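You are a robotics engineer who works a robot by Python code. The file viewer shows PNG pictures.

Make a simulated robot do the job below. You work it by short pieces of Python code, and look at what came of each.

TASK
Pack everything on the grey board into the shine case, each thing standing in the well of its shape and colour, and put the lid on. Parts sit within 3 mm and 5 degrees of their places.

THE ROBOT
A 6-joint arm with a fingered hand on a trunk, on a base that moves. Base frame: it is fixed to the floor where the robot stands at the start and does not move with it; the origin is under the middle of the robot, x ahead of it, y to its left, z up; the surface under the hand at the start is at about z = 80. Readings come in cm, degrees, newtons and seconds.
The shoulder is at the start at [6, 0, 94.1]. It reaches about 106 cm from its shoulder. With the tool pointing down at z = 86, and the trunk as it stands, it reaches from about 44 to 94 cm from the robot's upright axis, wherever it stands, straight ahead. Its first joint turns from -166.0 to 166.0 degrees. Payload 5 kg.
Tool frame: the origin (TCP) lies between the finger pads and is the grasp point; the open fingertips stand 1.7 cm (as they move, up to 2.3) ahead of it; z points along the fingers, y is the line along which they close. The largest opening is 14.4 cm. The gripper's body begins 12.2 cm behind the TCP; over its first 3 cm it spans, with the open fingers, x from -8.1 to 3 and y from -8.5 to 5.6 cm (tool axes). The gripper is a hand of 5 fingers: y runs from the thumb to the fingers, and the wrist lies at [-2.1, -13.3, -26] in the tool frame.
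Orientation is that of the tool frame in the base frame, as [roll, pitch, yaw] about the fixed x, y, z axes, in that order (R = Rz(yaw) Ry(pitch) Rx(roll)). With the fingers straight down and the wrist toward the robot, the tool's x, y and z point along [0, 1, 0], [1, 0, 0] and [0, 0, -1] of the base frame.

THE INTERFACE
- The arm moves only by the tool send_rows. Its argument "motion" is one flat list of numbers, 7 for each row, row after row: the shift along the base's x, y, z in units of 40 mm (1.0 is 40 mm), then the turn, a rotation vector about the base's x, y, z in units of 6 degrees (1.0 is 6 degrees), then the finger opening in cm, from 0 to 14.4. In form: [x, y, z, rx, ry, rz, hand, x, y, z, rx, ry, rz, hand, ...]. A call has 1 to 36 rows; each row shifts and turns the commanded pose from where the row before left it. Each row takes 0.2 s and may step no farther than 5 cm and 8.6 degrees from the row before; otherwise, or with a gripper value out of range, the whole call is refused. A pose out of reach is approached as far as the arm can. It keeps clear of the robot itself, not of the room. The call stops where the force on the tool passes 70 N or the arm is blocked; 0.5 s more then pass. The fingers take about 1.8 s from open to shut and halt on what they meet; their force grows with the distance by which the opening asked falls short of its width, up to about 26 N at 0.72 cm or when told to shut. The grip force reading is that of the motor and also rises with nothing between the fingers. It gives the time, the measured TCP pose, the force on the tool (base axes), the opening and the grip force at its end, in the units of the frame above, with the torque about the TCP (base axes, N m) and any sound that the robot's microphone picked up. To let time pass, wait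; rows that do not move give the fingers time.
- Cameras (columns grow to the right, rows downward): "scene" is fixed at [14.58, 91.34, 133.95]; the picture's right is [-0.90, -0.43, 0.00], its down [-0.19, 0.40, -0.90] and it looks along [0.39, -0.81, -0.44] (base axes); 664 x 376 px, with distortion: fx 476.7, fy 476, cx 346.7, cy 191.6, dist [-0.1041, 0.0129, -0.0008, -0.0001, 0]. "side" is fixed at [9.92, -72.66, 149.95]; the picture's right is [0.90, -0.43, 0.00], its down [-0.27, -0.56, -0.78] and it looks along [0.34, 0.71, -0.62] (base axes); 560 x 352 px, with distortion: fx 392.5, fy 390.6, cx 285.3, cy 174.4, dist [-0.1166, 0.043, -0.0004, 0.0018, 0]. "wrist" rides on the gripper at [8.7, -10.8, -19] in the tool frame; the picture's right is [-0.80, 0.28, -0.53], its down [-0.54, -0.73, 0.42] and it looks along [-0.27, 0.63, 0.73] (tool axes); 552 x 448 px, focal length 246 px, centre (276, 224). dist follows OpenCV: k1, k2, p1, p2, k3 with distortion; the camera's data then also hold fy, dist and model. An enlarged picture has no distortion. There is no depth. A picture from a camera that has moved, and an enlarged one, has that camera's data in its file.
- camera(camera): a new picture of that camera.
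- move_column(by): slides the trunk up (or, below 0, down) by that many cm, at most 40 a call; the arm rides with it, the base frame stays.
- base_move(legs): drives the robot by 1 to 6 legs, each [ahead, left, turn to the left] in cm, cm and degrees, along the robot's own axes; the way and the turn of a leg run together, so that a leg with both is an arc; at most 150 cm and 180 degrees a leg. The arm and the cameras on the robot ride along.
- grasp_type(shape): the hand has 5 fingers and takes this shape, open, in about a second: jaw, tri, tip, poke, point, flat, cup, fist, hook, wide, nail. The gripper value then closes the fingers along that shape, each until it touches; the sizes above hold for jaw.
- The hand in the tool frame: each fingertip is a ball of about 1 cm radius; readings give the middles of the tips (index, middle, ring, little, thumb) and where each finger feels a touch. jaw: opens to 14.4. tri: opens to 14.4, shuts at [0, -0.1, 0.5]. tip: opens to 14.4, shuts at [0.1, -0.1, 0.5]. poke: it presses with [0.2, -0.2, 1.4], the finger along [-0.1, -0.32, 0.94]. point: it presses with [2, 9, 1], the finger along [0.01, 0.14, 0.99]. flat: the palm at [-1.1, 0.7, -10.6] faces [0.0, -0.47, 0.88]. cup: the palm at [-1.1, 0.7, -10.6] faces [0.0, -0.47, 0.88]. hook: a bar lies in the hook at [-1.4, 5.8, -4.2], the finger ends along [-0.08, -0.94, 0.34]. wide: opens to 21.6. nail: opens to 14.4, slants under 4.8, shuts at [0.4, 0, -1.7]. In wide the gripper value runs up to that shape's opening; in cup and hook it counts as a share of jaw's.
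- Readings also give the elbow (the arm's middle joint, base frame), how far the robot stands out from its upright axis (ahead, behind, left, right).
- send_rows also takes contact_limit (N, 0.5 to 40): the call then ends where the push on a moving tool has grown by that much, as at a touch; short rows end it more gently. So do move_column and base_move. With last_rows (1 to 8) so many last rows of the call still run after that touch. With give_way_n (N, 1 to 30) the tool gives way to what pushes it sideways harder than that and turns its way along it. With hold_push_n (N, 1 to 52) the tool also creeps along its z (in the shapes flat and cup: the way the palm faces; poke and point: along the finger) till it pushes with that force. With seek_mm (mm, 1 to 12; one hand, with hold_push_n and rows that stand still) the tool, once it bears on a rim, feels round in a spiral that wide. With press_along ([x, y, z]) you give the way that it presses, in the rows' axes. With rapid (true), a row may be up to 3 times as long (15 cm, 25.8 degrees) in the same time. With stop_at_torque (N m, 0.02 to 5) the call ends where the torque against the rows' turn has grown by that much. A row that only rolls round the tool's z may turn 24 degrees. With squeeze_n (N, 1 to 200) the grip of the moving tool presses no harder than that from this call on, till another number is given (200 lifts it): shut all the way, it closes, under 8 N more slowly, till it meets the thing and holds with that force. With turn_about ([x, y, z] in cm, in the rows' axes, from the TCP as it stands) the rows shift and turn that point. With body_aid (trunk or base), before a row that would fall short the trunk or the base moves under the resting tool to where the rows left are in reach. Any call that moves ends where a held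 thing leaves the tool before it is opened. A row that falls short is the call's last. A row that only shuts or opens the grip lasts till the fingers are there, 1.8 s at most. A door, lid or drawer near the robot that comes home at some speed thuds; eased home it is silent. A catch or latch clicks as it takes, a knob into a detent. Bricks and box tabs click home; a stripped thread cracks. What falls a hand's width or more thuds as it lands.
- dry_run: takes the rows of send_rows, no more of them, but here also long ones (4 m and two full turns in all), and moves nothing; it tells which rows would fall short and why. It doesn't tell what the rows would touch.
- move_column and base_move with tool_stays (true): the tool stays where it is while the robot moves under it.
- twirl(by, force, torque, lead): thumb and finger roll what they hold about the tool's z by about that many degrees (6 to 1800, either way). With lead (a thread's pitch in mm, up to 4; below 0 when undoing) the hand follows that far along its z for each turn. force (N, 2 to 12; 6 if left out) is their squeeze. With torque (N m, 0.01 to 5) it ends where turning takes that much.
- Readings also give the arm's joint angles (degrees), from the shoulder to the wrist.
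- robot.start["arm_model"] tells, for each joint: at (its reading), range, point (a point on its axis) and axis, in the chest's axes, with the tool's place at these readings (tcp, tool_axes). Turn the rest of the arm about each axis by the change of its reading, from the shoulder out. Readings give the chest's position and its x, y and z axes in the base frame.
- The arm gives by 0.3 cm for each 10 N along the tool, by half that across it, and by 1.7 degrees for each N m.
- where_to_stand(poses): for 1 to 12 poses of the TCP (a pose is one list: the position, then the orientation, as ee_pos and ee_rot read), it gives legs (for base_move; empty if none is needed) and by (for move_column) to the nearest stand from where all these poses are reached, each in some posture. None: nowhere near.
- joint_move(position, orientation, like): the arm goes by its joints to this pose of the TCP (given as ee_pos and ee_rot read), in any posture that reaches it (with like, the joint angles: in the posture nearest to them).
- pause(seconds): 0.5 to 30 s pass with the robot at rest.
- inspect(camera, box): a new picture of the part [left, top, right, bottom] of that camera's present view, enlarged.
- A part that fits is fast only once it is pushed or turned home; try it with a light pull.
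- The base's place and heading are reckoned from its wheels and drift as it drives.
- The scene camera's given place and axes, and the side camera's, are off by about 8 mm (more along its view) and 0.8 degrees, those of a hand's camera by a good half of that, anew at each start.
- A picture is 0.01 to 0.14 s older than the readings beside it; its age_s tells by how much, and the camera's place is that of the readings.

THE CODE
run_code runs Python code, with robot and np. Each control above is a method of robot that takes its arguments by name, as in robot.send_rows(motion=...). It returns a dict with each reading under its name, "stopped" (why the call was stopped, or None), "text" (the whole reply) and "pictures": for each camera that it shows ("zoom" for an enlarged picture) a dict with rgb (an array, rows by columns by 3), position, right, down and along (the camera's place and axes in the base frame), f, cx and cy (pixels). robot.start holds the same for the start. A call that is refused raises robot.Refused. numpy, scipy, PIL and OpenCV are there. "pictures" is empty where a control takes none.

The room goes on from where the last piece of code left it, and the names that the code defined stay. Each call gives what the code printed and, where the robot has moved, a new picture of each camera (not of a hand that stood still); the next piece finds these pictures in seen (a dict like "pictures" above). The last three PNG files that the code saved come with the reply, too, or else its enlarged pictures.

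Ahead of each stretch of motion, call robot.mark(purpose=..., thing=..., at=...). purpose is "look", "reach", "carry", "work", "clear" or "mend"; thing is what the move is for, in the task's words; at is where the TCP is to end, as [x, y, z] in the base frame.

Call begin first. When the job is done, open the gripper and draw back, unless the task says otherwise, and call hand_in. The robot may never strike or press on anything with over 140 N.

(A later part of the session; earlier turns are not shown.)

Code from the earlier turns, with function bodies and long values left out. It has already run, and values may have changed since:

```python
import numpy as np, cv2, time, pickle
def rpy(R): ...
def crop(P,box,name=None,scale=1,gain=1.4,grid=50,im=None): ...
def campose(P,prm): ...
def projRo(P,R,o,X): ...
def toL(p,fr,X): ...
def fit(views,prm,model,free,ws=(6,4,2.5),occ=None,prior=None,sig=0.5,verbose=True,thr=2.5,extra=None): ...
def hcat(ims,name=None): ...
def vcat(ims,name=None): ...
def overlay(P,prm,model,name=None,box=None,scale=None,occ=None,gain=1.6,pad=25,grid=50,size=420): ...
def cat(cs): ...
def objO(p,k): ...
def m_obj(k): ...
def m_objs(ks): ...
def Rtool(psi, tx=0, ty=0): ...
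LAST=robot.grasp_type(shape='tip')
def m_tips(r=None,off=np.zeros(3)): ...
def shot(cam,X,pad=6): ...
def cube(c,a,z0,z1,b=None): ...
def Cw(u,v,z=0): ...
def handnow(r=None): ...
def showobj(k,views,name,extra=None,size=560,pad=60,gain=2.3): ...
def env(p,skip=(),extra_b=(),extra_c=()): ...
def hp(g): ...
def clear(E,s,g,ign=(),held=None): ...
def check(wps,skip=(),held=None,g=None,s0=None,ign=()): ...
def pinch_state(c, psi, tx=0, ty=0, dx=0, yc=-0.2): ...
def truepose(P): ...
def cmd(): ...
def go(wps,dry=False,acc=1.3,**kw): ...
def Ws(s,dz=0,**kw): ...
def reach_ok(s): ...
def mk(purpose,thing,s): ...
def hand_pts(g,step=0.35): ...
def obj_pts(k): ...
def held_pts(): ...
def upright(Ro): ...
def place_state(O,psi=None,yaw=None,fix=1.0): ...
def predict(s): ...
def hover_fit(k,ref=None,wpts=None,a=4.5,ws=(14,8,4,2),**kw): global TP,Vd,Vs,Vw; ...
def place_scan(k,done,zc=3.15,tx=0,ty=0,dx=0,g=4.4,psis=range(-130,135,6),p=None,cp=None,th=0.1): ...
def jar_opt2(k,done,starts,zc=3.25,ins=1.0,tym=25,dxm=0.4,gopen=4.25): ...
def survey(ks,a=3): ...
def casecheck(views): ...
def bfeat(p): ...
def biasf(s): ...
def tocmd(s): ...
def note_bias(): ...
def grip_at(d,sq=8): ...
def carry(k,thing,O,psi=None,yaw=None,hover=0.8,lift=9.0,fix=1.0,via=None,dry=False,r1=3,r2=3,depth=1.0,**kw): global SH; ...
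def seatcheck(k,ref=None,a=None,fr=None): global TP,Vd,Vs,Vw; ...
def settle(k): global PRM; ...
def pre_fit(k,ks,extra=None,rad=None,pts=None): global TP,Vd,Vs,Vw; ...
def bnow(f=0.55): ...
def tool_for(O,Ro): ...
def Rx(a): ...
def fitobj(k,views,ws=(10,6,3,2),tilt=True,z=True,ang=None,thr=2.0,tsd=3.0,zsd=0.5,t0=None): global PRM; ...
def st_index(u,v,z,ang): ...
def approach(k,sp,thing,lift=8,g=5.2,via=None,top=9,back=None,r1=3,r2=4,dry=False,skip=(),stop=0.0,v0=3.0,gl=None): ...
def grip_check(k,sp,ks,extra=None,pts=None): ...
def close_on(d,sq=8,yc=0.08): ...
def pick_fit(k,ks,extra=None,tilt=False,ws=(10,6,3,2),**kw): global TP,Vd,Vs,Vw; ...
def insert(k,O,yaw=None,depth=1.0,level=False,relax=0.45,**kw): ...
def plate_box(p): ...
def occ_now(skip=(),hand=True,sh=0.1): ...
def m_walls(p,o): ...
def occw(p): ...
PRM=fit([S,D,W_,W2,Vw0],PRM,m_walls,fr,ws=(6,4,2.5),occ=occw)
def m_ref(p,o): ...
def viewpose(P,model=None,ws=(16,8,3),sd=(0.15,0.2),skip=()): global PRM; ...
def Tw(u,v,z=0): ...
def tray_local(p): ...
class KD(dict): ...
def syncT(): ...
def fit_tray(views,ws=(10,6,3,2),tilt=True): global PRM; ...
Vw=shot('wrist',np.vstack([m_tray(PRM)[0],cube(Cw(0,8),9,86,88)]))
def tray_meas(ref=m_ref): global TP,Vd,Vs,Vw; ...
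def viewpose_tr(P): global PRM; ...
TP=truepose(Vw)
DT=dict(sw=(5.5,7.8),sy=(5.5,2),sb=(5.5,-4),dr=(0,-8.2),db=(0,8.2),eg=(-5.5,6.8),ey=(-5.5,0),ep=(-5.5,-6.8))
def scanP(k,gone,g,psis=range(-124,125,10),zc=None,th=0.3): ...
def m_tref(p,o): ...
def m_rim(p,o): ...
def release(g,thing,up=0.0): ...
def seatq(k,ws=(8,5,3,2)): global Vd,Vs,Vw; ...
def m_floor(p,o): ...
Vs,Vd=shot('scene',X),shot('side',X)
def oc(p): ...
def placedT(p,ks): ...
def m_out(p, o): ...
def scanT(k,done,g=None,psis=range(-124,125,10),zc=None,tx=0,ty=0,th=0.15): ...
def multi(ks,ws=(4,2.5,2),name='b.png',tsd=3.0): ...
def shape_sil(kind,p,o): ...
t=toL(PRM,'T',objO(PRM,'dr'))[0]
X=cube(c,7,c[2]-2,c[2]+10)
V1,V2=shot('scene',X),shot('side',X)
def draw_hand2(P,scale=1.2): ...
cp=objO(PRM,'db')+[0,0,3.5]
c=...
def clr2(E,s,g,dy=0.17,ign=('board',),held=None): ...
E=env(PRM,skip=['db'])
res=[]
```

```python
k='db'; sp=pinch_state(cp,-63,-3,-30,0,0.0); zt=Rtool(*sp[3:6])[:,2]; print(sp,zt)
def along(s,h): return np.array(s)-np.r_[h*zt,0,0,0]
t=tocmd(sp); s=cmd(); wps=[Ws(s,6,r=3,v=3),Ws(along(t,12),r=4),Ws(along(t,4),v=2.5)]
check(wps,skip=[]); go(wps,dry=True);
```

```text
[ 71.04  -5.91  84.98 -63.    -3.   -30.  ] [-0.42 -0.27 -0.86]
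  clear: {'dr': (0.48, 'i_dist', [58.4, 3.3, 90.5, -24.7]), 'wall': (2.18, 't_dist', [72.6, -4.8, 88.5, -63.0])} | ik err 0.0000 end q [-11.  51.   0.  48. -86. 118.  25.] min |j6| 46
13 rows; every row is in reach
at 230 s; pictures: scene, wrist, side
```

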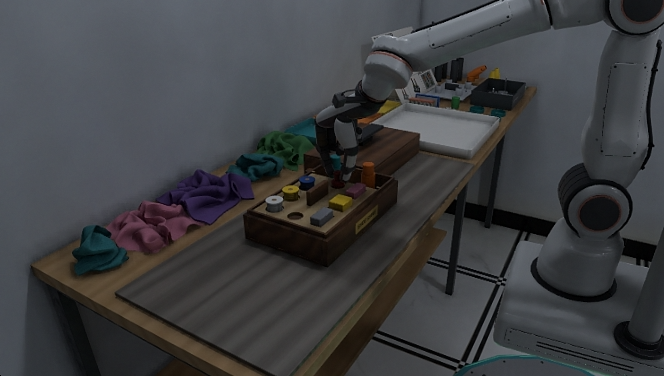

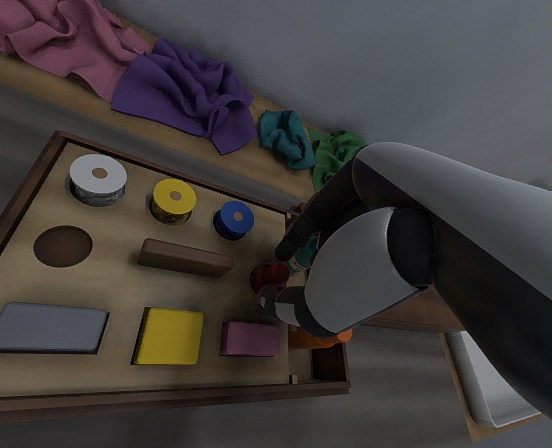

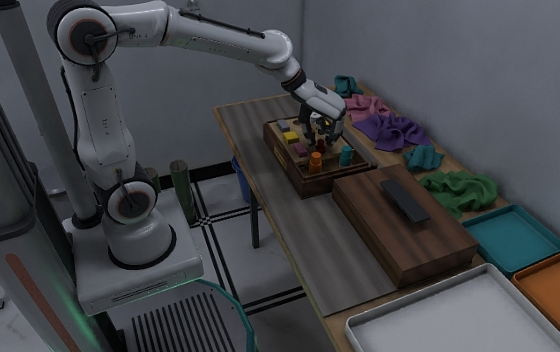

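```python
wps=[Ws(s,6,r=3,v=3),Ws(along(t,12),r=4),Ws(along(t,3),v=2.2)]
check(wps,skip=[]); mk('reach','brown dauber',sp); go(wps)
d=grip_check(k,along(sp,3),['db','bt','Ld'],extra=lambda p,o:cat([m_out(p,o),m_rim(p,o)]))
showobj('db',[Vw,Vs,Vd],'b.png',extra=lambda p,o:cat([m_out(p,o),m_rim(p,o),m_obj('Ld')(p,o)]),pad=150)
```

```text
clear: {'dr': (0.48, 'i_dist', [58.4, 3.3, 90.5, -24.7]), 'wall': (1.99, 't_dist', [72.4, -4.9, 88.2, -63.0]), 'db': (1.39, 'i_dist', [72.1, -5.1, 87.6, -63.0])} | ik err 0.0000 end q [-11.  50.   0.  51. -85. 115.  28.] min |j6| 46
ee_pos: [72.21, -4.96, 87.78] | wrist_force: [0.0, 0.2, -0.5] | ft_torque: [-0.01, 0.01, -0.01] | opening: 2.75 | gripper_force: 0.2 | joints allow a turn about the tool's z of: [20.0, -120.0] | tips [-0.08, 2.44, 0.56] [-0.03, -2.45, 0.4] | q [-10.6, 48.8, 0.0, 51.5, -84.7, 115.1, 27.5] | chest z 94.07
  rows 13 cmd [ 72.13  -5.11  87.61 -63.    -3.   -30.  ] read-cmd [0.08 0.15 0.17 0.23 0.25 0.01]
fit: [('v85', 158, 0.76)]
  view corr [0.083, -0.125, 0.086, 0.069, -0.094, -0.189]
  true-cmd [0.11 0.19 0.25 0.04 0.27 0.13] model [ 0.17  0.02 -0.04]
  needed shift [ 0.06 -0.17 -0.29] in tool [-0.03  0.18  0.29]
at 233 s; pictures: scene, wrist, side, a.png, b.png
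```

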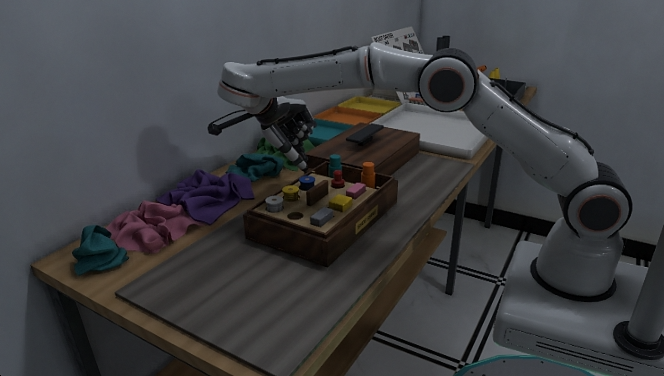

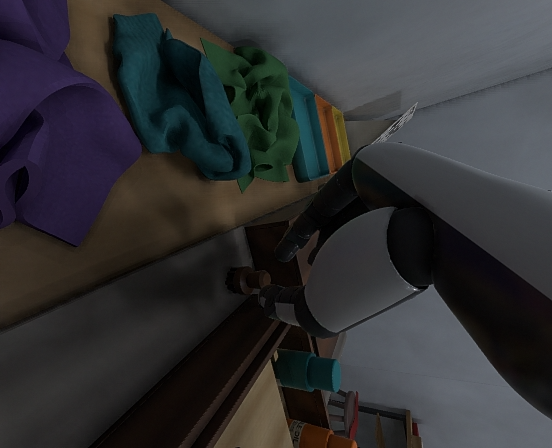

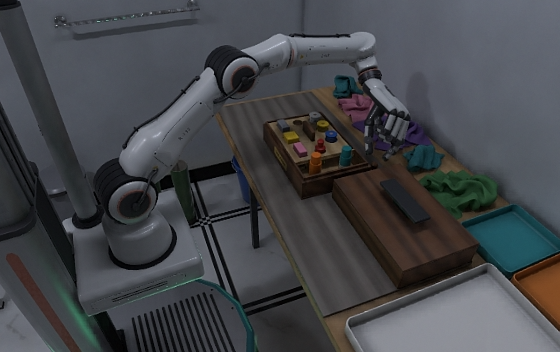

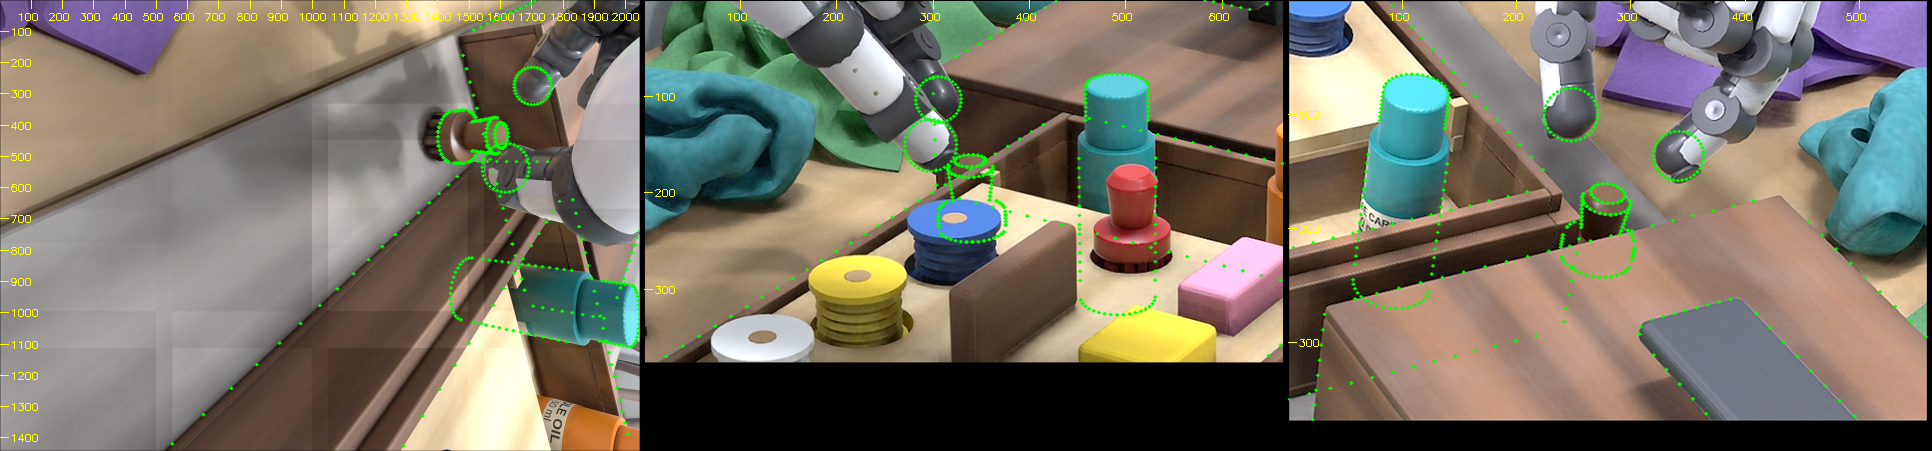

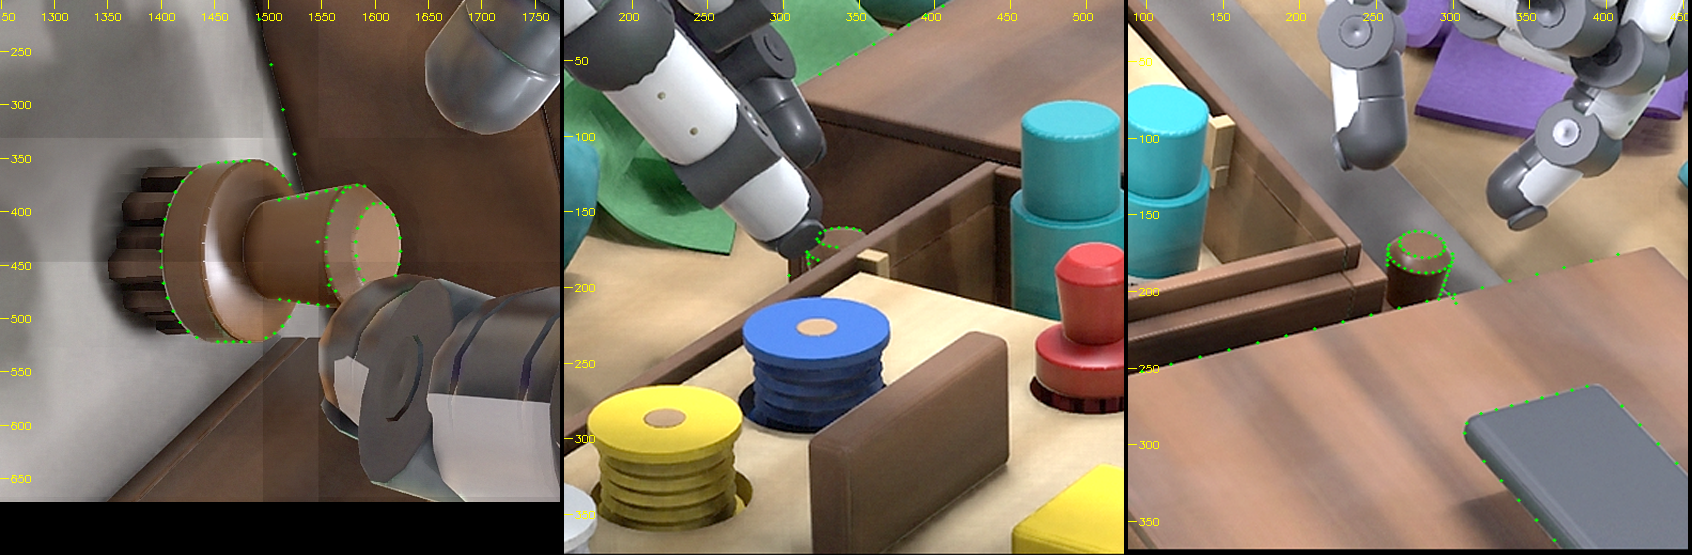

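```python
s=cmd(); fin=s.copy(); fin[:3]+=sp[:3]-TP[:3]+np.array([0,0.02,0.04])
go([Ws(along(fin,2.0),r=0.5,v=0.5),Ws(fin,v=0.45)],contact_limit=2.5)
d=grip_check(k,sp,['db','bt','Ld'],extra=lambda p,o:cat([m_out(p,o),m_rim(p,o)]))
print(clr2(env(PRM,skip=['db']),TP,2.8))
```

```text
ee_pos: [70.98, -6.07, 85.03] | wrist_force: [0.9, 0.4, -0.6] | ft_torque: [0.02, 0.02, -0.04] | opening: 2.75 | gripper_force: 0.0 | joints allow a turn about the tool's z of: [30.0, -120.0] | tips [-0.08, 2.44, 0.56] [-0.03, -2.45, 0.4] | q [-10.0, 46.5, 0.0, 59.4, -81.6, 108.9, 34.4] | chest z 94.07
  rows 8 cmd [ 70.92  -6.08  84.77 -63.    -3.   -30.  ] read-cmd [0.06 0.01 0.26 0.24 0.22 0.  ]
fit: [('v86', 147, 0.96)]
  view corr [0.087, 0.053, 0.041, 0.056, -0.117, -0.188]
  true-cmd [0.11 0.21 0.29 0.04 0.21 0.13] model [0.16 0.04 0.01]
  needed shift [ 0.01 -0.05 -0.07] in tool [-0.02  0.04  0.07]
(0.39594285036151683, 'wall', 'IP')
at 235 s; pictures: scene, wrist, side, a.png
```

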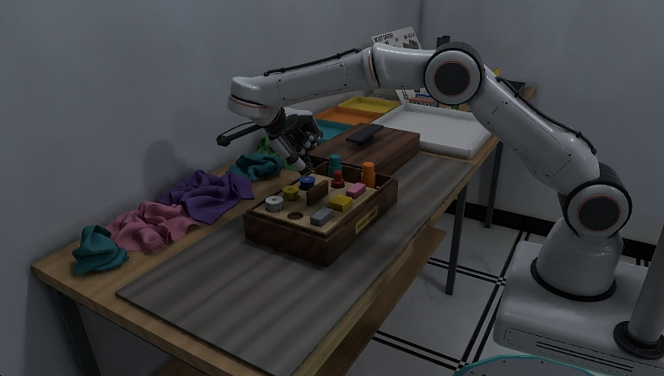

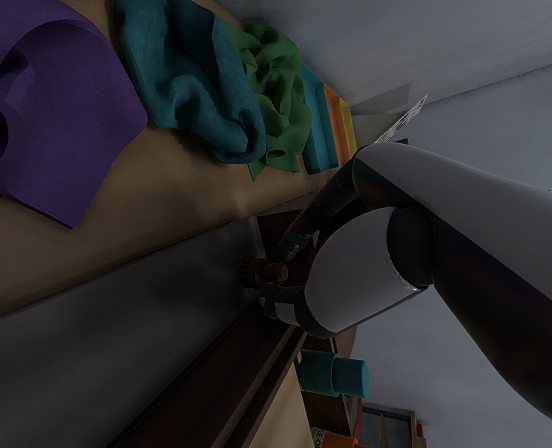

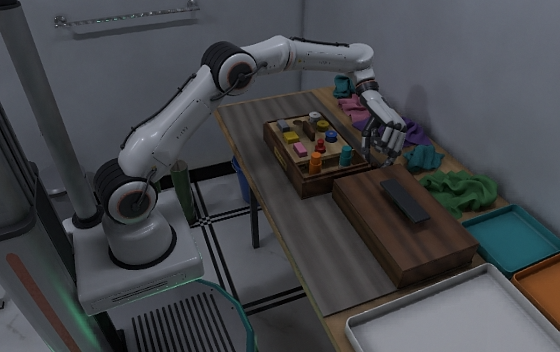

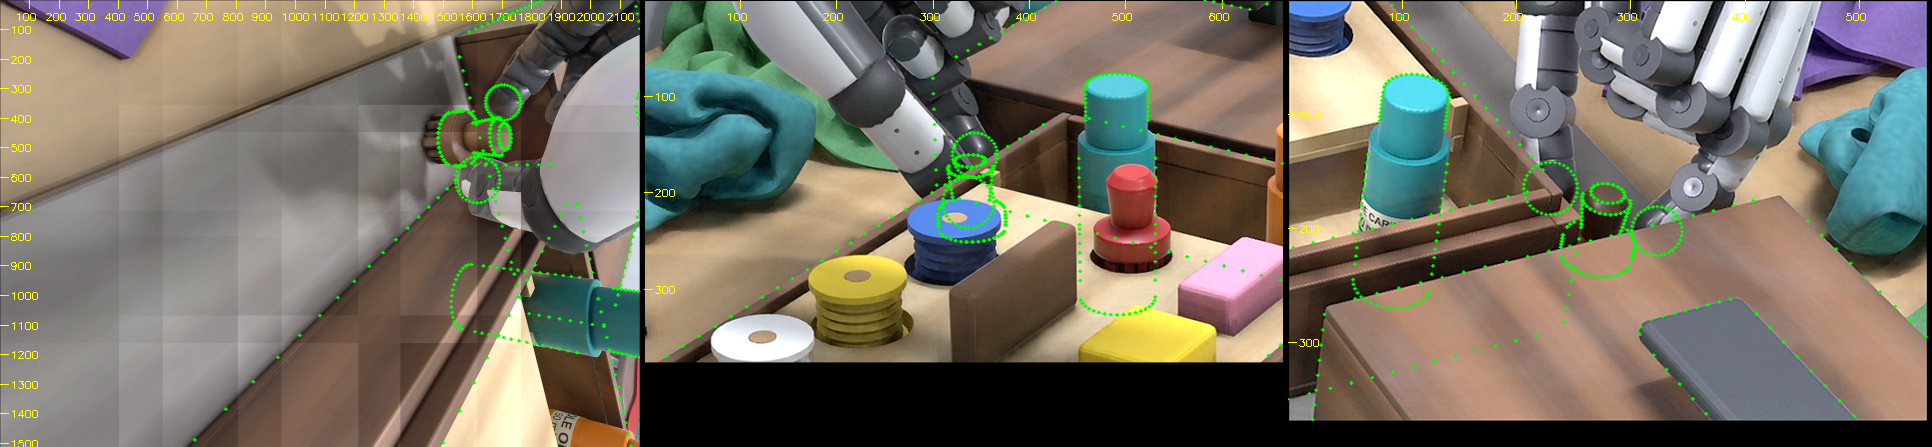

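```python
close_on(d*0,sq=5,yc=0.0)
pick_fit('db',['bt','Ld'],extra=lambda p,o:cat([m_out(p,o),m_rim(p,o)]),tilt=True,tsd=2.0,ws=(6,3,2))
```

```text
ee_pos: [70.99, -6.07, 84.99] | wrist_force: [0.4, 0.3, -0.8] | mean force: [0.17, -0.05, 0.04] | ft_torque: [0.04, 0.0, 0.0] | opening: 1.62 | gripper_force: 4.6 | touch: [[0.08, 0.81, 0.36], -, -, -, [-0.18, -1.18, 0.3]] | joints allow a turn about the tool's z of: [30.0, -120.0] | tips [0.1, 1.63, 0.52] [0.05, -1.99, 0.43] | q [-10.0, 46.6, 0.0, 59.4, -81.6, 108.9, 34.3] | chest z 94.06
fit: [('v87', 84, 0.44)]
  view corr [0.117, 0.084, 0.04, -0.028, -0.159, -0.056]
  true-cmd [0.14 0.24 0.25 0.16 0.12 0.08] model [0.16 0.06 0.04]
fit: [('scene', 1, 2.34), ('side', 34, 0.66)]
   {'db:x': (70.824, 0.009), 'db:y': (-5.797, 0.01)}
fit: [('v87', 42, 0.5), ('scene', 2, 0.73), ('side', 24, 0.94)]
   {'db:x': (70.91, 0.007), 'db:y': (-6.04, 0.01), 'db:tx': (-1.83, 0.156), 'db:ty': (-1.21, 0.134)}
  moved [ 0.06 -0.01  0.  ] yaw 0
  foot in tool [ 1.76 -0.08  3.52]
at 237 s; pictures: scene, wrist, side, b.png
```

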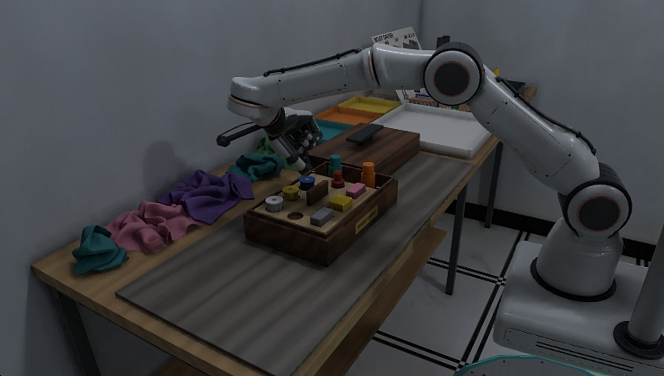

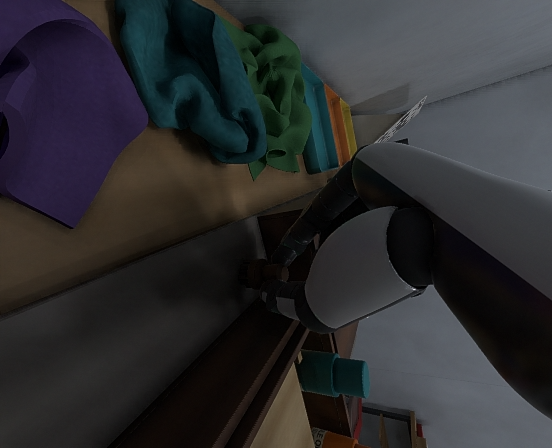

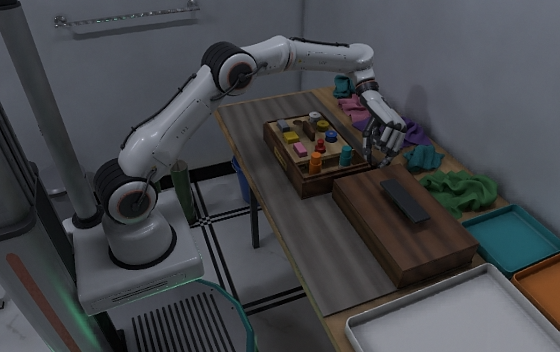

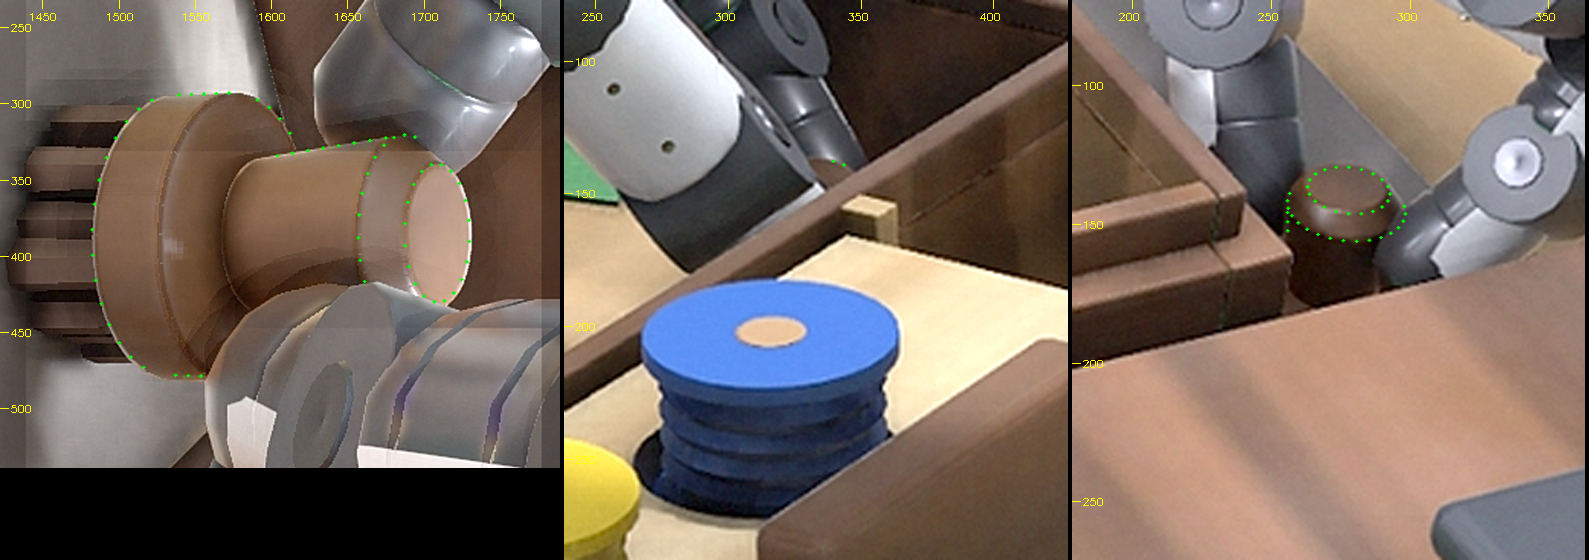

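```python
s=cmd(); SH=tocmd(place_state(Tw(*DT['db'])+[0,0,0.5],-52,None,0.8)); top=SH.copy(); top[2]=96.0
w1=s+np.array([1.0,0.9,4.5,0,0,0]); w2=s+np.array([1.0,1.5,11.3,0,0,0])
wps=[Ws(w1,r=1.5,v=2.5),Ws(w2,r=4),Ws(top,r=3),Ws(SH,v=2.0)]
check(wps,skip=['db'],held=held_pts(),g=handnow()[2]); go(wps,dry=True); print(SH)
```

```text
clear: {'wall': (0.5, 'IP', [71.0, -6.1, 85.0, -62.8]), 'fin': (1.21, 'held', [61.6, 16.0, 96.0, -53.9]), 'sw': (2.21, 'held', [59.8, 19.6, 93.7, -52.3])} | ik err 0.0000 end q [-35.  38.   0.  64. -87. 129.  30.] min |j6| 109
13 rows; every row is in reach
[ 59.82  19.62  91.85 -52.27  -1.05 -30.11]
at 237 s; pictures: scene, wrist, side
```

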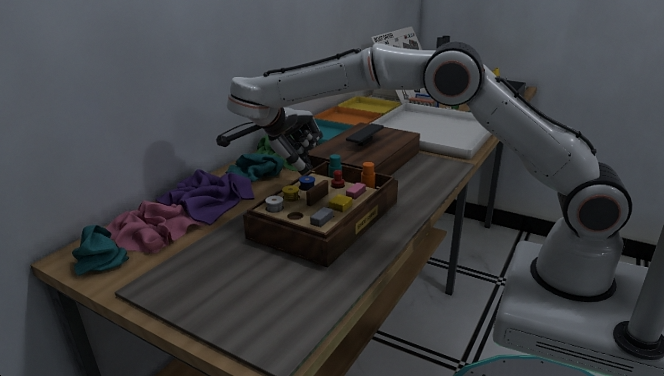

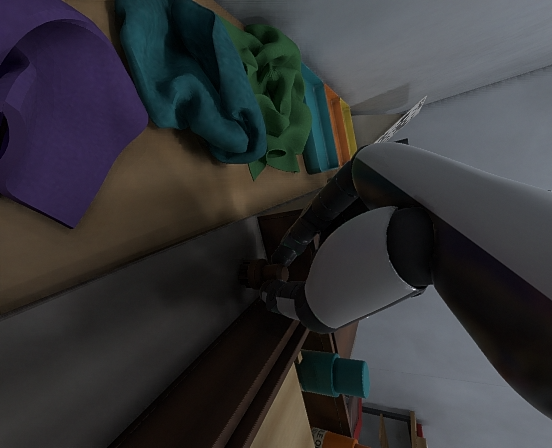

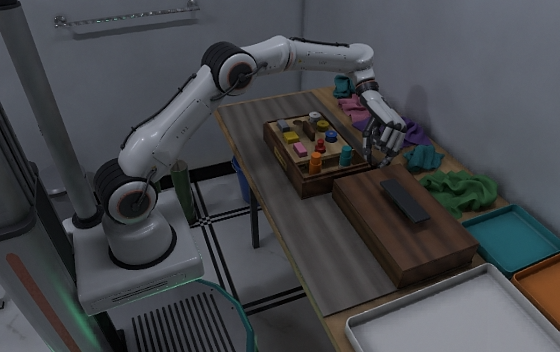

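```python
top[2]=96.8; w2[2]=96.6
wps=[Ws(w1,r=1.5,v=2.5),Ws(w2,r=4),Ws(top,r=3),Ws(SH,v=2.0)]
check(wps,skip=['db'],held=held_pts(),g=handnow()[2]); mk('carry','brown dauber',SH-[0,0,1.3,0,0,0]); go(wps)
hover_fit('db',m_tref); print('tray frame',toL(PRM,'T',objO(PRM,'db'))[0],DT['db'])
```

```text
clear: {'wall': (0.5, 'IP', [71.0, -6.1, 85.0, -62.8]), 'fin': (1.95, 'held', [61.7, 15.8, 96.8, -54.0]), 'sw': (2.23, 'held', [59.8, 19.6, 93.7, -52.3])} | ik err 0.0000 end q [-35.  38.   0.  64. -87. 129.  30.] min |j6| 109
ee_pos: [59.72, 19.74, 91.95] | wrist_force: [0.5, 0.3, -0.2] | ft_torque: [-0.03, 0.0, 0.01] | opening: 1.53 | gripper_force: 5.0 | touch: [[0.14, 0.89, 0.52], -, -, -, [-0.02, -1.05, 0.32]] | joints allow a turn about the tool's z of: [20.0, -150.0] | tips [0.16, 1.71, 0.56] [0.07, -1.9, 0.42] | q [-34.8, 37.6, 0.0, 63.8, -87.3, 129.0, 29.5] | chest z 94.05
  rows 14 cmd [ 59.82  19.62  91.85 -52.27  -1.05 -30.11] read-cmd [-0.1   0.12  0.1   0.22 -0.05 -0.14]
fit: [('v88', 170, 0.27)]
  view corr [-0.112, -0.106, -0.015, -0.169, -0.106, 0.054]
  true [ 59.68  19.81  92.05 -52.05  -1.3  -30.27] true-cmd [-0.13  0.19  0.19  0.22 -0.25 -0.16]
fit: [('v88', 49, 0.8), ('scene', 30, 0.52), ('side', 61, 0.46)]
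   {'db:x': (59.556, 0.005), 'db:y': (19.794, 0.008), 'db:z': (88.192, 0.003), 'db:tx': (0.396, 0.128), 'db:ty': (0.448, 0.099)}
  vs predicted [0.07 0.14 0.07] case frame [-0.09 11.8   5.5 ]
tray frame [-0.04  8.47  0.71] (0, 8.2)
at 240 s; pictures: scene, wrist, side, a.png
```

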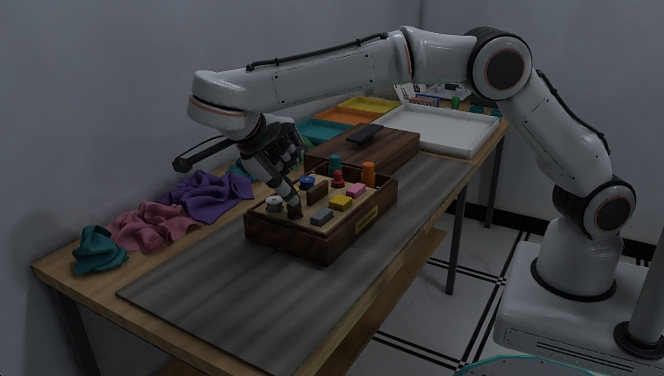

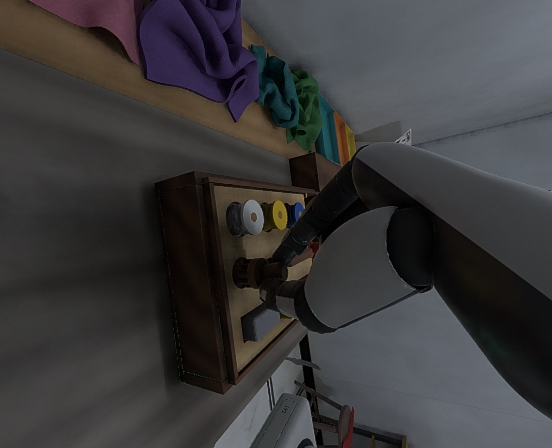

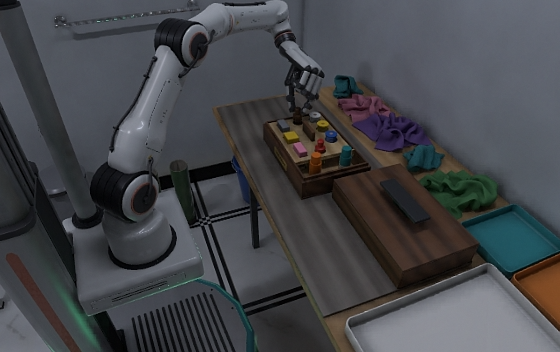

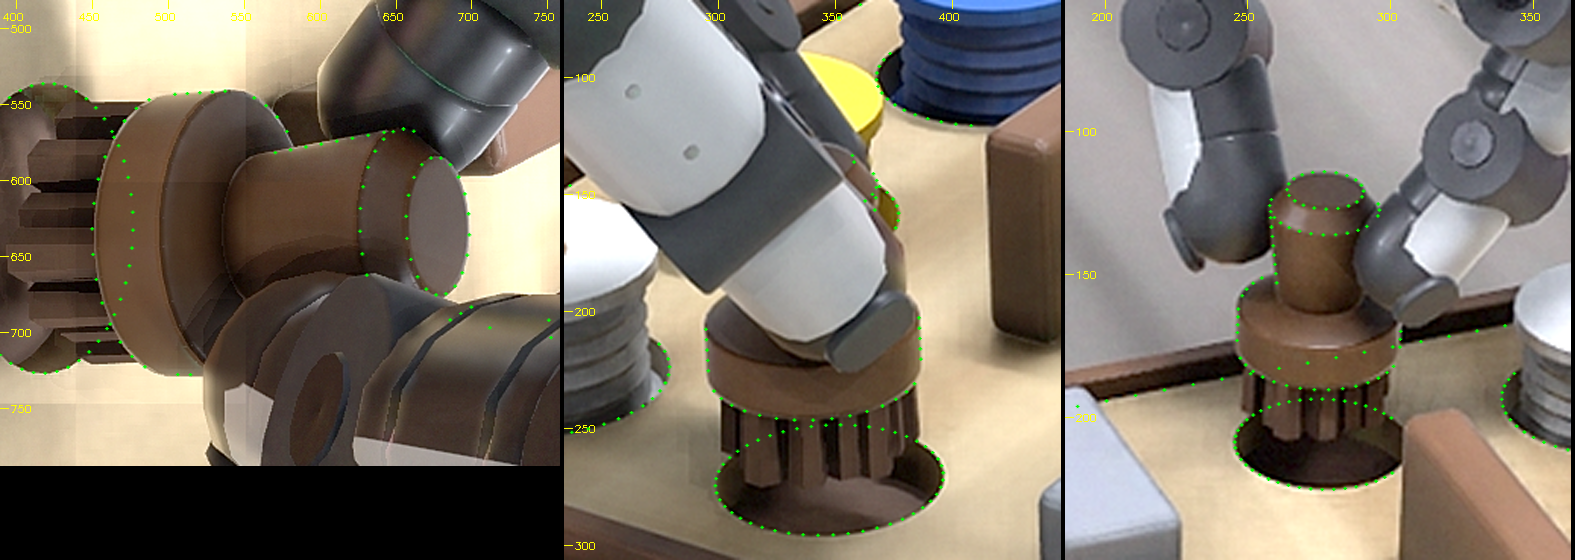

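```python
insert('db',Tw(*DT['db']),depth=0.8,relax=0.0,end=0.0,lim=2.5)
seatcheck('db',m_tref,fr='T'); t=toL(PRM,'T',objO(PRM,'db'))[0]
if t[2]<-0.66 and abs(PRM['db:tx'])<2.5 and abs(PRM['db:ty'])<2.5:
    release(2.9,'brown dauber',-max(0,t[2]+0.78)); seatq('db',ws=(5,3,2)); PRM['db:tx']=PRM['db:ty']=0.
```

```text
correction [ 0.02 -0.27] [0. 0. 0.]
ee_pos: [59.75, 19.59, 90.61] | wrist_force: [-0.6, 0.3, 0.5] | ft_torque: [0.02, 0.0, -0.01] | opening: 1.53 | gripper_force: 5.6 | touch: [[0.16, 0.83, 0.47], -, -, -, [0.0, -1.17, 0.43]] | joints allow a turn about the tool's z of: [20.0, -160.0] | tips [0.06, 1.6, 0.68] [0.12, -1.93, 0.4] | q [-34.5, 37.5, 0.0, 65.9, -85.2, 126.0, 32.6] | chest z 94.05
  moved [ 0.03 -0.15 -1.34  0.2  -0.08  0.05] foot at -0.63
fit: [('v89', 161, 0.3)]
  view corr [-0.045, -0.029, -0.066, -0.166, -0.165, 0.142]
  true-cmd [-0.15  0.12  0.25  0.23 -0.28 -0.06]
fit: [('v89', 56, 0.56), ('scene', 32, 0.36), ('side', 58, 0.48)]
   {'db:x': (59.546, 0.006), 'db:y': (19.513, 0.008), 'db:z': (86.738, 0.003), 'db:tx': (1.131, 0.128), 'db:ty': (-0.131, 0.1)}
  seat [-0.03  8.19 -0.75]
fit: [('v90', 152, 0.23)]
  view corr [-0.076, -0.05, -0.095, -0.152, -0.048, 0.097]
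fit: [('v90', 60, 0.68), ('scene', 29, 0.71), ('side', 69, 0.55)]
   {'db:x': (59.526, 0.007), 'db:y': (19.542, 0.008), 'db:z': (86.691, 0.003), 'db:tx': (0.41, 0.12), 'db:ty': (-0.132, 0.123)}
  seat [-0.05  8.21 -0.79] target (0, 8.2) yaw 14.81
at 244 s; pictures: scene, wrist, side, a.png
```

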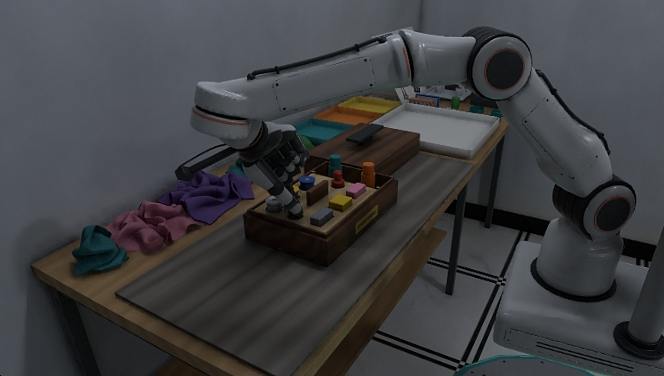

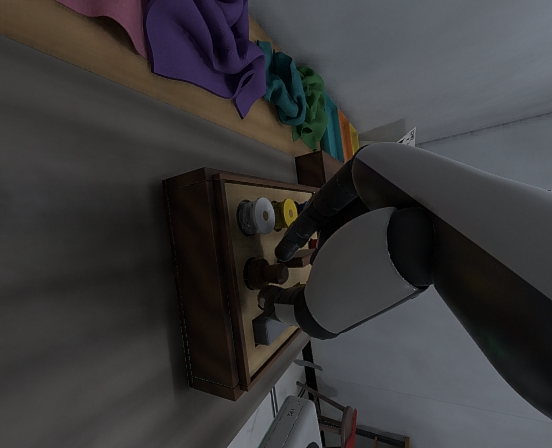

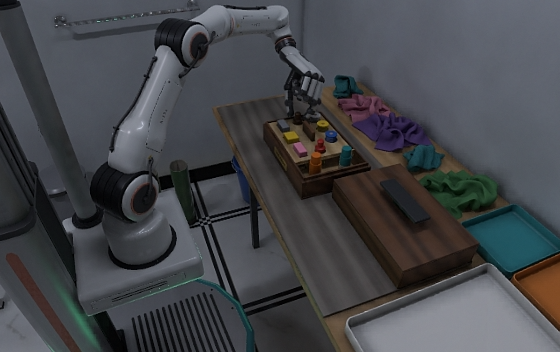

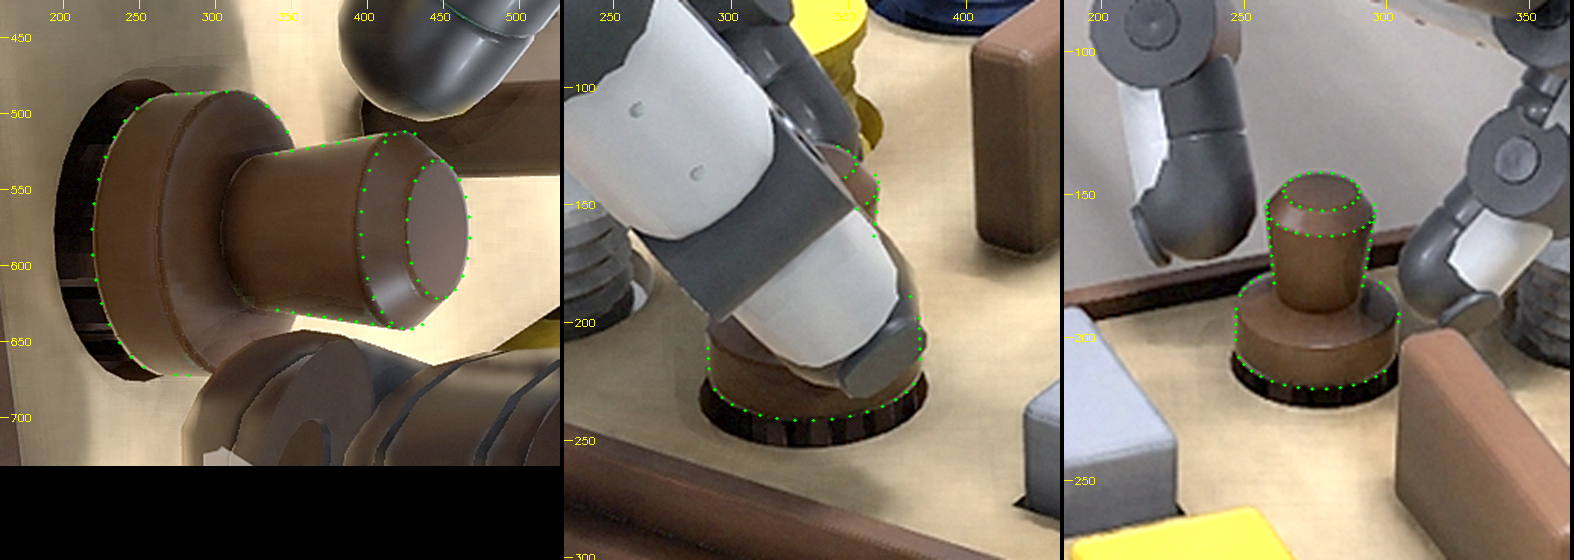

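```python
c=objO(PRM,'Ld'); X=cube(c,11,c[2],c[2]+10,17); V1,V2=shot('scene',X),shot('side',X)
X=cube(c,4,c[2]+6,c[2]+10,9); V3,V4=shot('scene',X),shot('side',X)
vcat([hcat([overlay(P,PRM,m_obj('Ld'),size=800,gain=2.4) for P in(V1,V2)]),hcat([crop(P,[0,0,P['rgb'].shape[1],P['rgb'].shape[0]],None,1.3,2.8,50) for P in(V3,V4)])],'a.png')
```

```text
at 244 s; pictures: a.png
```

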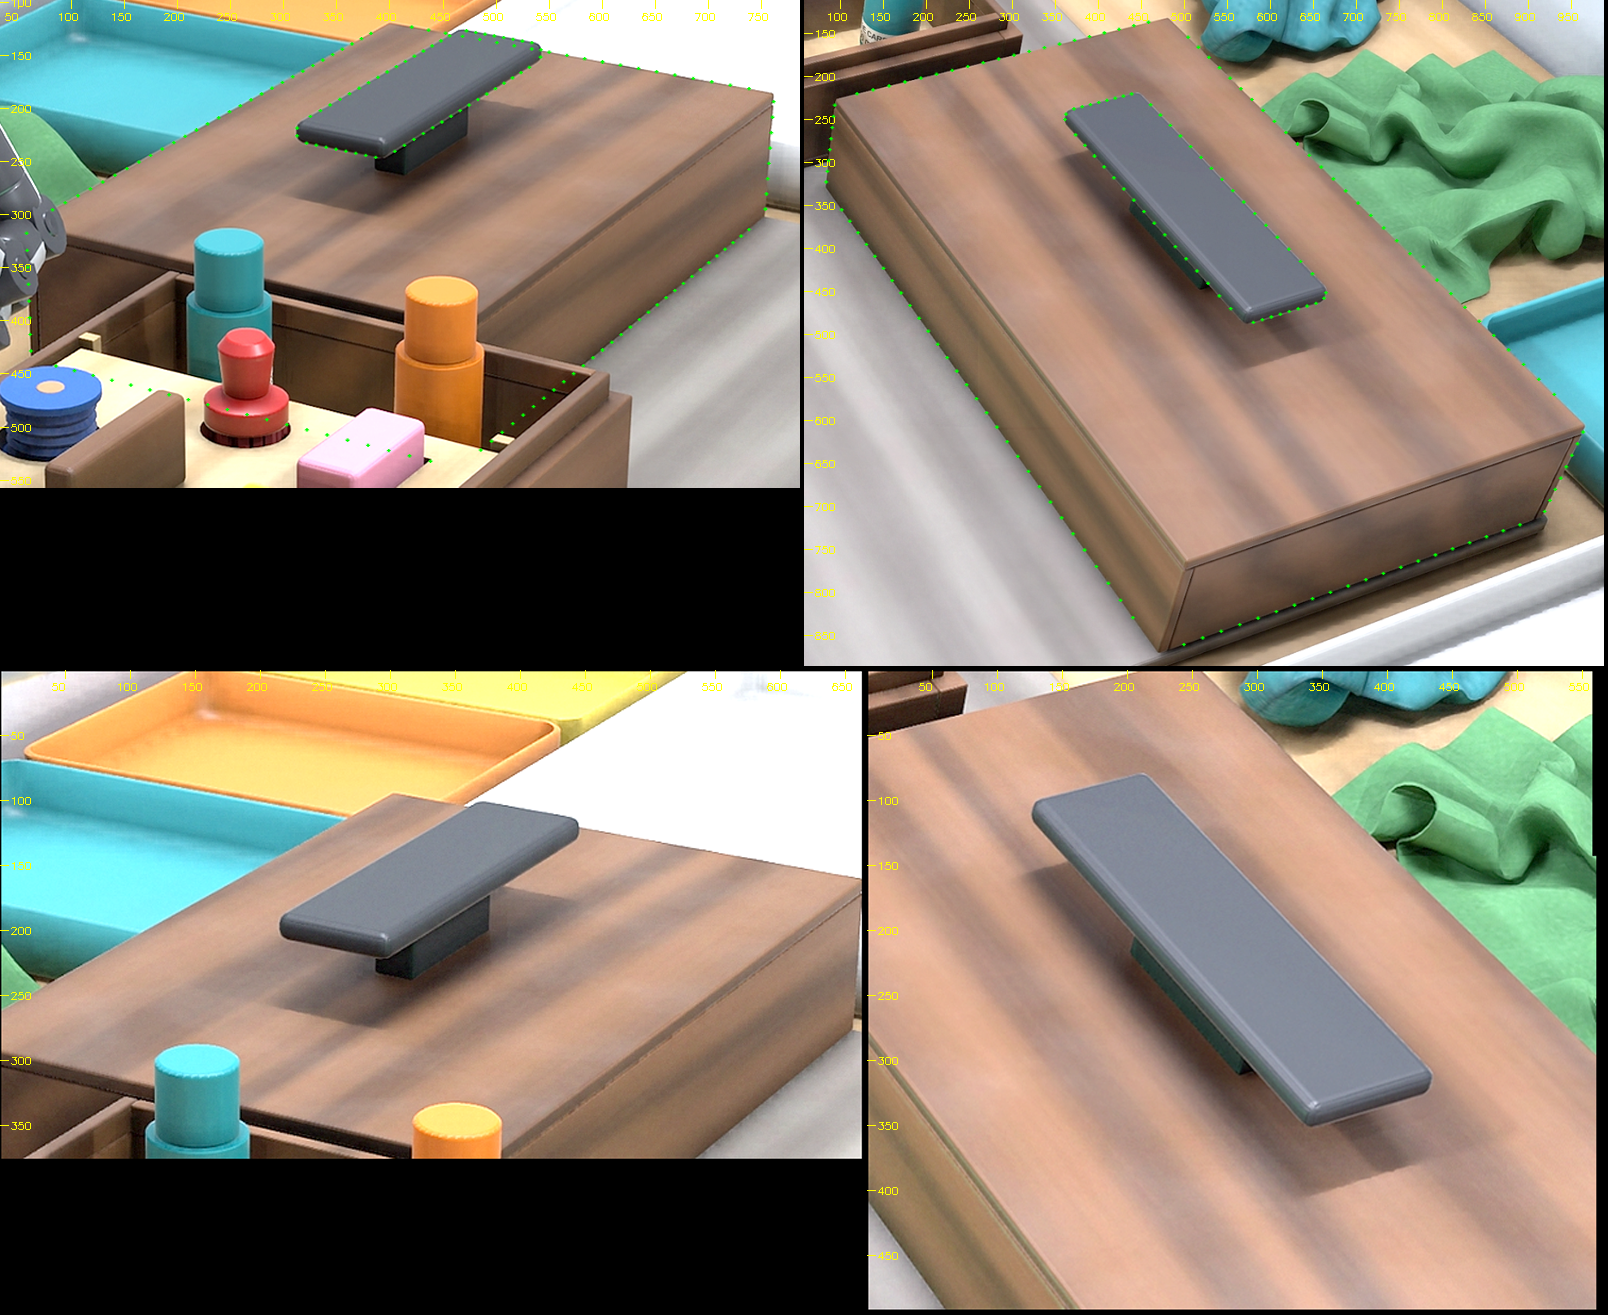

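```python
fr=['Ld:x','Ld:y','Ld:a','lid.a','lid.b','lid.h','lid.ha','lid.hb','lid.h1','lid.h2','lid.hu','lid.hv']
q=fit([V1,V2],PRM,m_obj('Ld'),fr,ws=(4,2.5,2),occ=occ_now(skip=['Ld']),prior={'lid.hu':(0,0.02),'lid.hv':(0,0.02)}); print({f:(round(q[f],3),round(float(q['_sd'][f]),3)) for f in fr})
k='Ld'; cpl=objO(PRM,'Ld')+[0,0,8.64+0.33]; sp=pinch_state(cpl,PRM['Ld:a'],-1.5,0,0,0.0); print(sp,reach_ok(sp))
for z in(96.3,103): print(reach_ok(np.r_[Cw(0,0)[:2],z,-4.4,-1.5,0]))
s=cmd(); t=tocmd(sp); zt=Rtool(*s[3:6])[:,2]
wps=[Ws(s+np.r_[-3*zt+[0,0,4],0,0,0],r=3,v=3),Ws(t,8,r=4,g=5.8),Ws(t,2.5,v=3,r=1),Ws(t,v=1.1)]
check(wps,skip=[]); go(wps,dry=True);
```

```text
fit: [('scene', 113, 0.24), ('side', 154, 0.18)]
{'Ld:x': (64.15, 0.004), 'Ld:y': (-25.676, 0.005), 'Ld:a': (-4.368, 0.018), 'lid.a': (10.162, 0.004), 'lid.b': (15.678, 0.005), 'lid.h': (6.175, 0.006), 'lid.ha': (2.111, 0.008), 'lid.hb': (7.399, 0.01), 'lid.h1': (8.639, 0.009), 'lid.h2': (9.575, 0.009), 'lid.hu': (-0.026, 0.008), 'lid.hv': (-0.003, 0.008)}
[ 64.15 -25.67  90.51  -4.37  -1.5    0.  ] (True, array([ 31.,  13.,   0.,  98.,  17.,  42., -56.]), 0.28)
(True, array([-10.,  -8.,   0., 115., -26.,  43.,  12.]), 0.26)
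(True, array([-10., -10.,   0., 106., -27.,  54.,   6.]), 0.31)
  clear: {'db': (0.51, 'i_dist', [59.8, 19.6, 90.5, -52.1]), 'Ld': (0.41, 'i_dist', [63.9, -25.7, 90.5, -4.4])} | ik err 0.0000 end q [ 32.  13.   0.  99.  18.  42. -56.] min |j6| 42
18 rows; every row is in reach
at 244 s; pictures: scene, wrist, side
```

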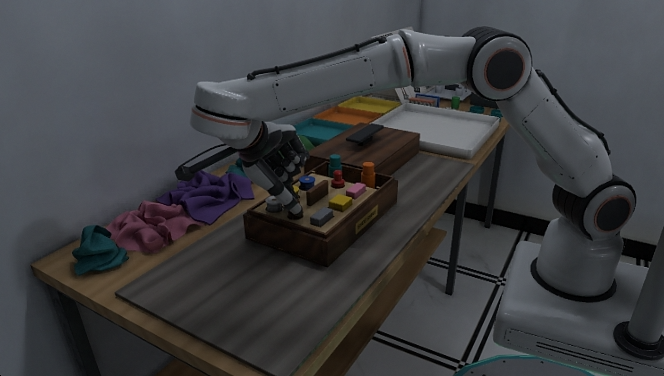

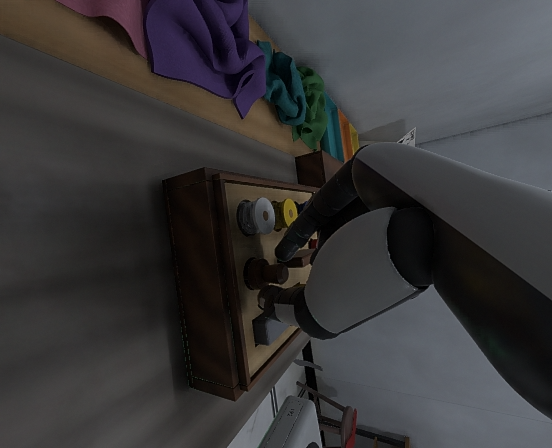

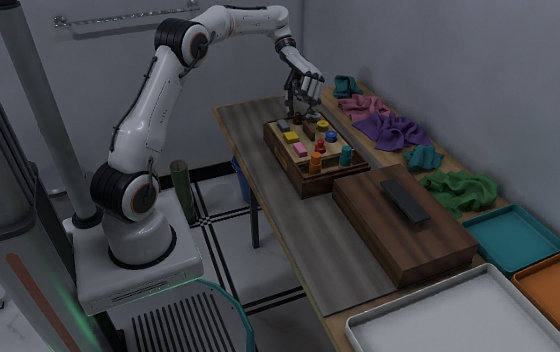

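```python
wps=[Ws(s+np.r_[-3*zt+[0,0,4],0,0,0],r=3,v=3),Ws(t,8,r=4,g=6.0),Ws(t,2.5,v=3,r=1),Ws(t,v=1.1)]
mk('reach','lid',sp); go(wps)
c=objO(PRM,'Ld'); X=cube(c,11,c[2],c[2]+10,17)
Vw=shot('wrist',np.vstack([cube(c,11,c[2]+6,c[2]+10,16),cube(Cw(0,-8),10,86,90,8)])); viewpose(Vw,lambda p,o:cat([m_obj('Ld')(p,o),m_objs(['bt','bo'])(p,o),m_rim(p,o)]),skip=['Ld','bt','bo']); TP=truepose(Vw)
print('true-cmd',(TP-cmd()).round(2)); d=sp[:3]-TP[:3]; print('needed',d.round(2),(d@Rtool(sp[3])).round(2)); note_bias()
X=cube(c,6,c[2]+6,c[2]+13,9); Vs,Vd=shot('scene',X),shot('side',X)
r=dict(ee_pos=TP[:3],ee_rot=rpy(Rtool(*TP[3:6])),fingertips=LAST['fingertips']); mm=lambda p,o:cat([m_obj('Ld')(p,o),m_tips(r)(p,o)])
hcat([overlay(P,PRM,mm,box=[0,0,P['rgb'].shape[1],P['rgb'].shape[0]],size=640,gain=2.2,grid=100) for P in(Vw,Vs,Vd)],'a.png')
```

```text
ee_pos: [63.8, -25.63, 90.76] | wrist_force: [-0.2, -0.4, 0.1] | ft_torque: [-0.03, -0.01, -0.01] | opening: 5.84 | gripper_force: 0.1 | joints allow a turn about the tool's z of: [10.0, -90.0] | tips [-0.02, 4.02, 0.59] [-0.09, -4.11, 0.38] | q [31.4, 12.5, 0.0, 98.9, 17.5, 42.7, -56.7] | chest z 94.2
  rows 18 cmd [ 63.89 -25.66  90.48  -4.37  -1.5    0.  ] read-cmd [-0.09  0.03  0.28  0.35  0.03 -0.11]
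fit: [('v91', 133, 0.68)]
  view corr [0.158, 0.137, -0.013, -0.092, -0.062, -0.138]
true-cmd [ 0.17  0.22  0.28  0.21 -0.04 -0.2 ]
needed [ 0.08 -0.23 -0.24] [-0.22  0.1   0.24]
at 248 s; pictures: scene, wrist, side, a.png
```

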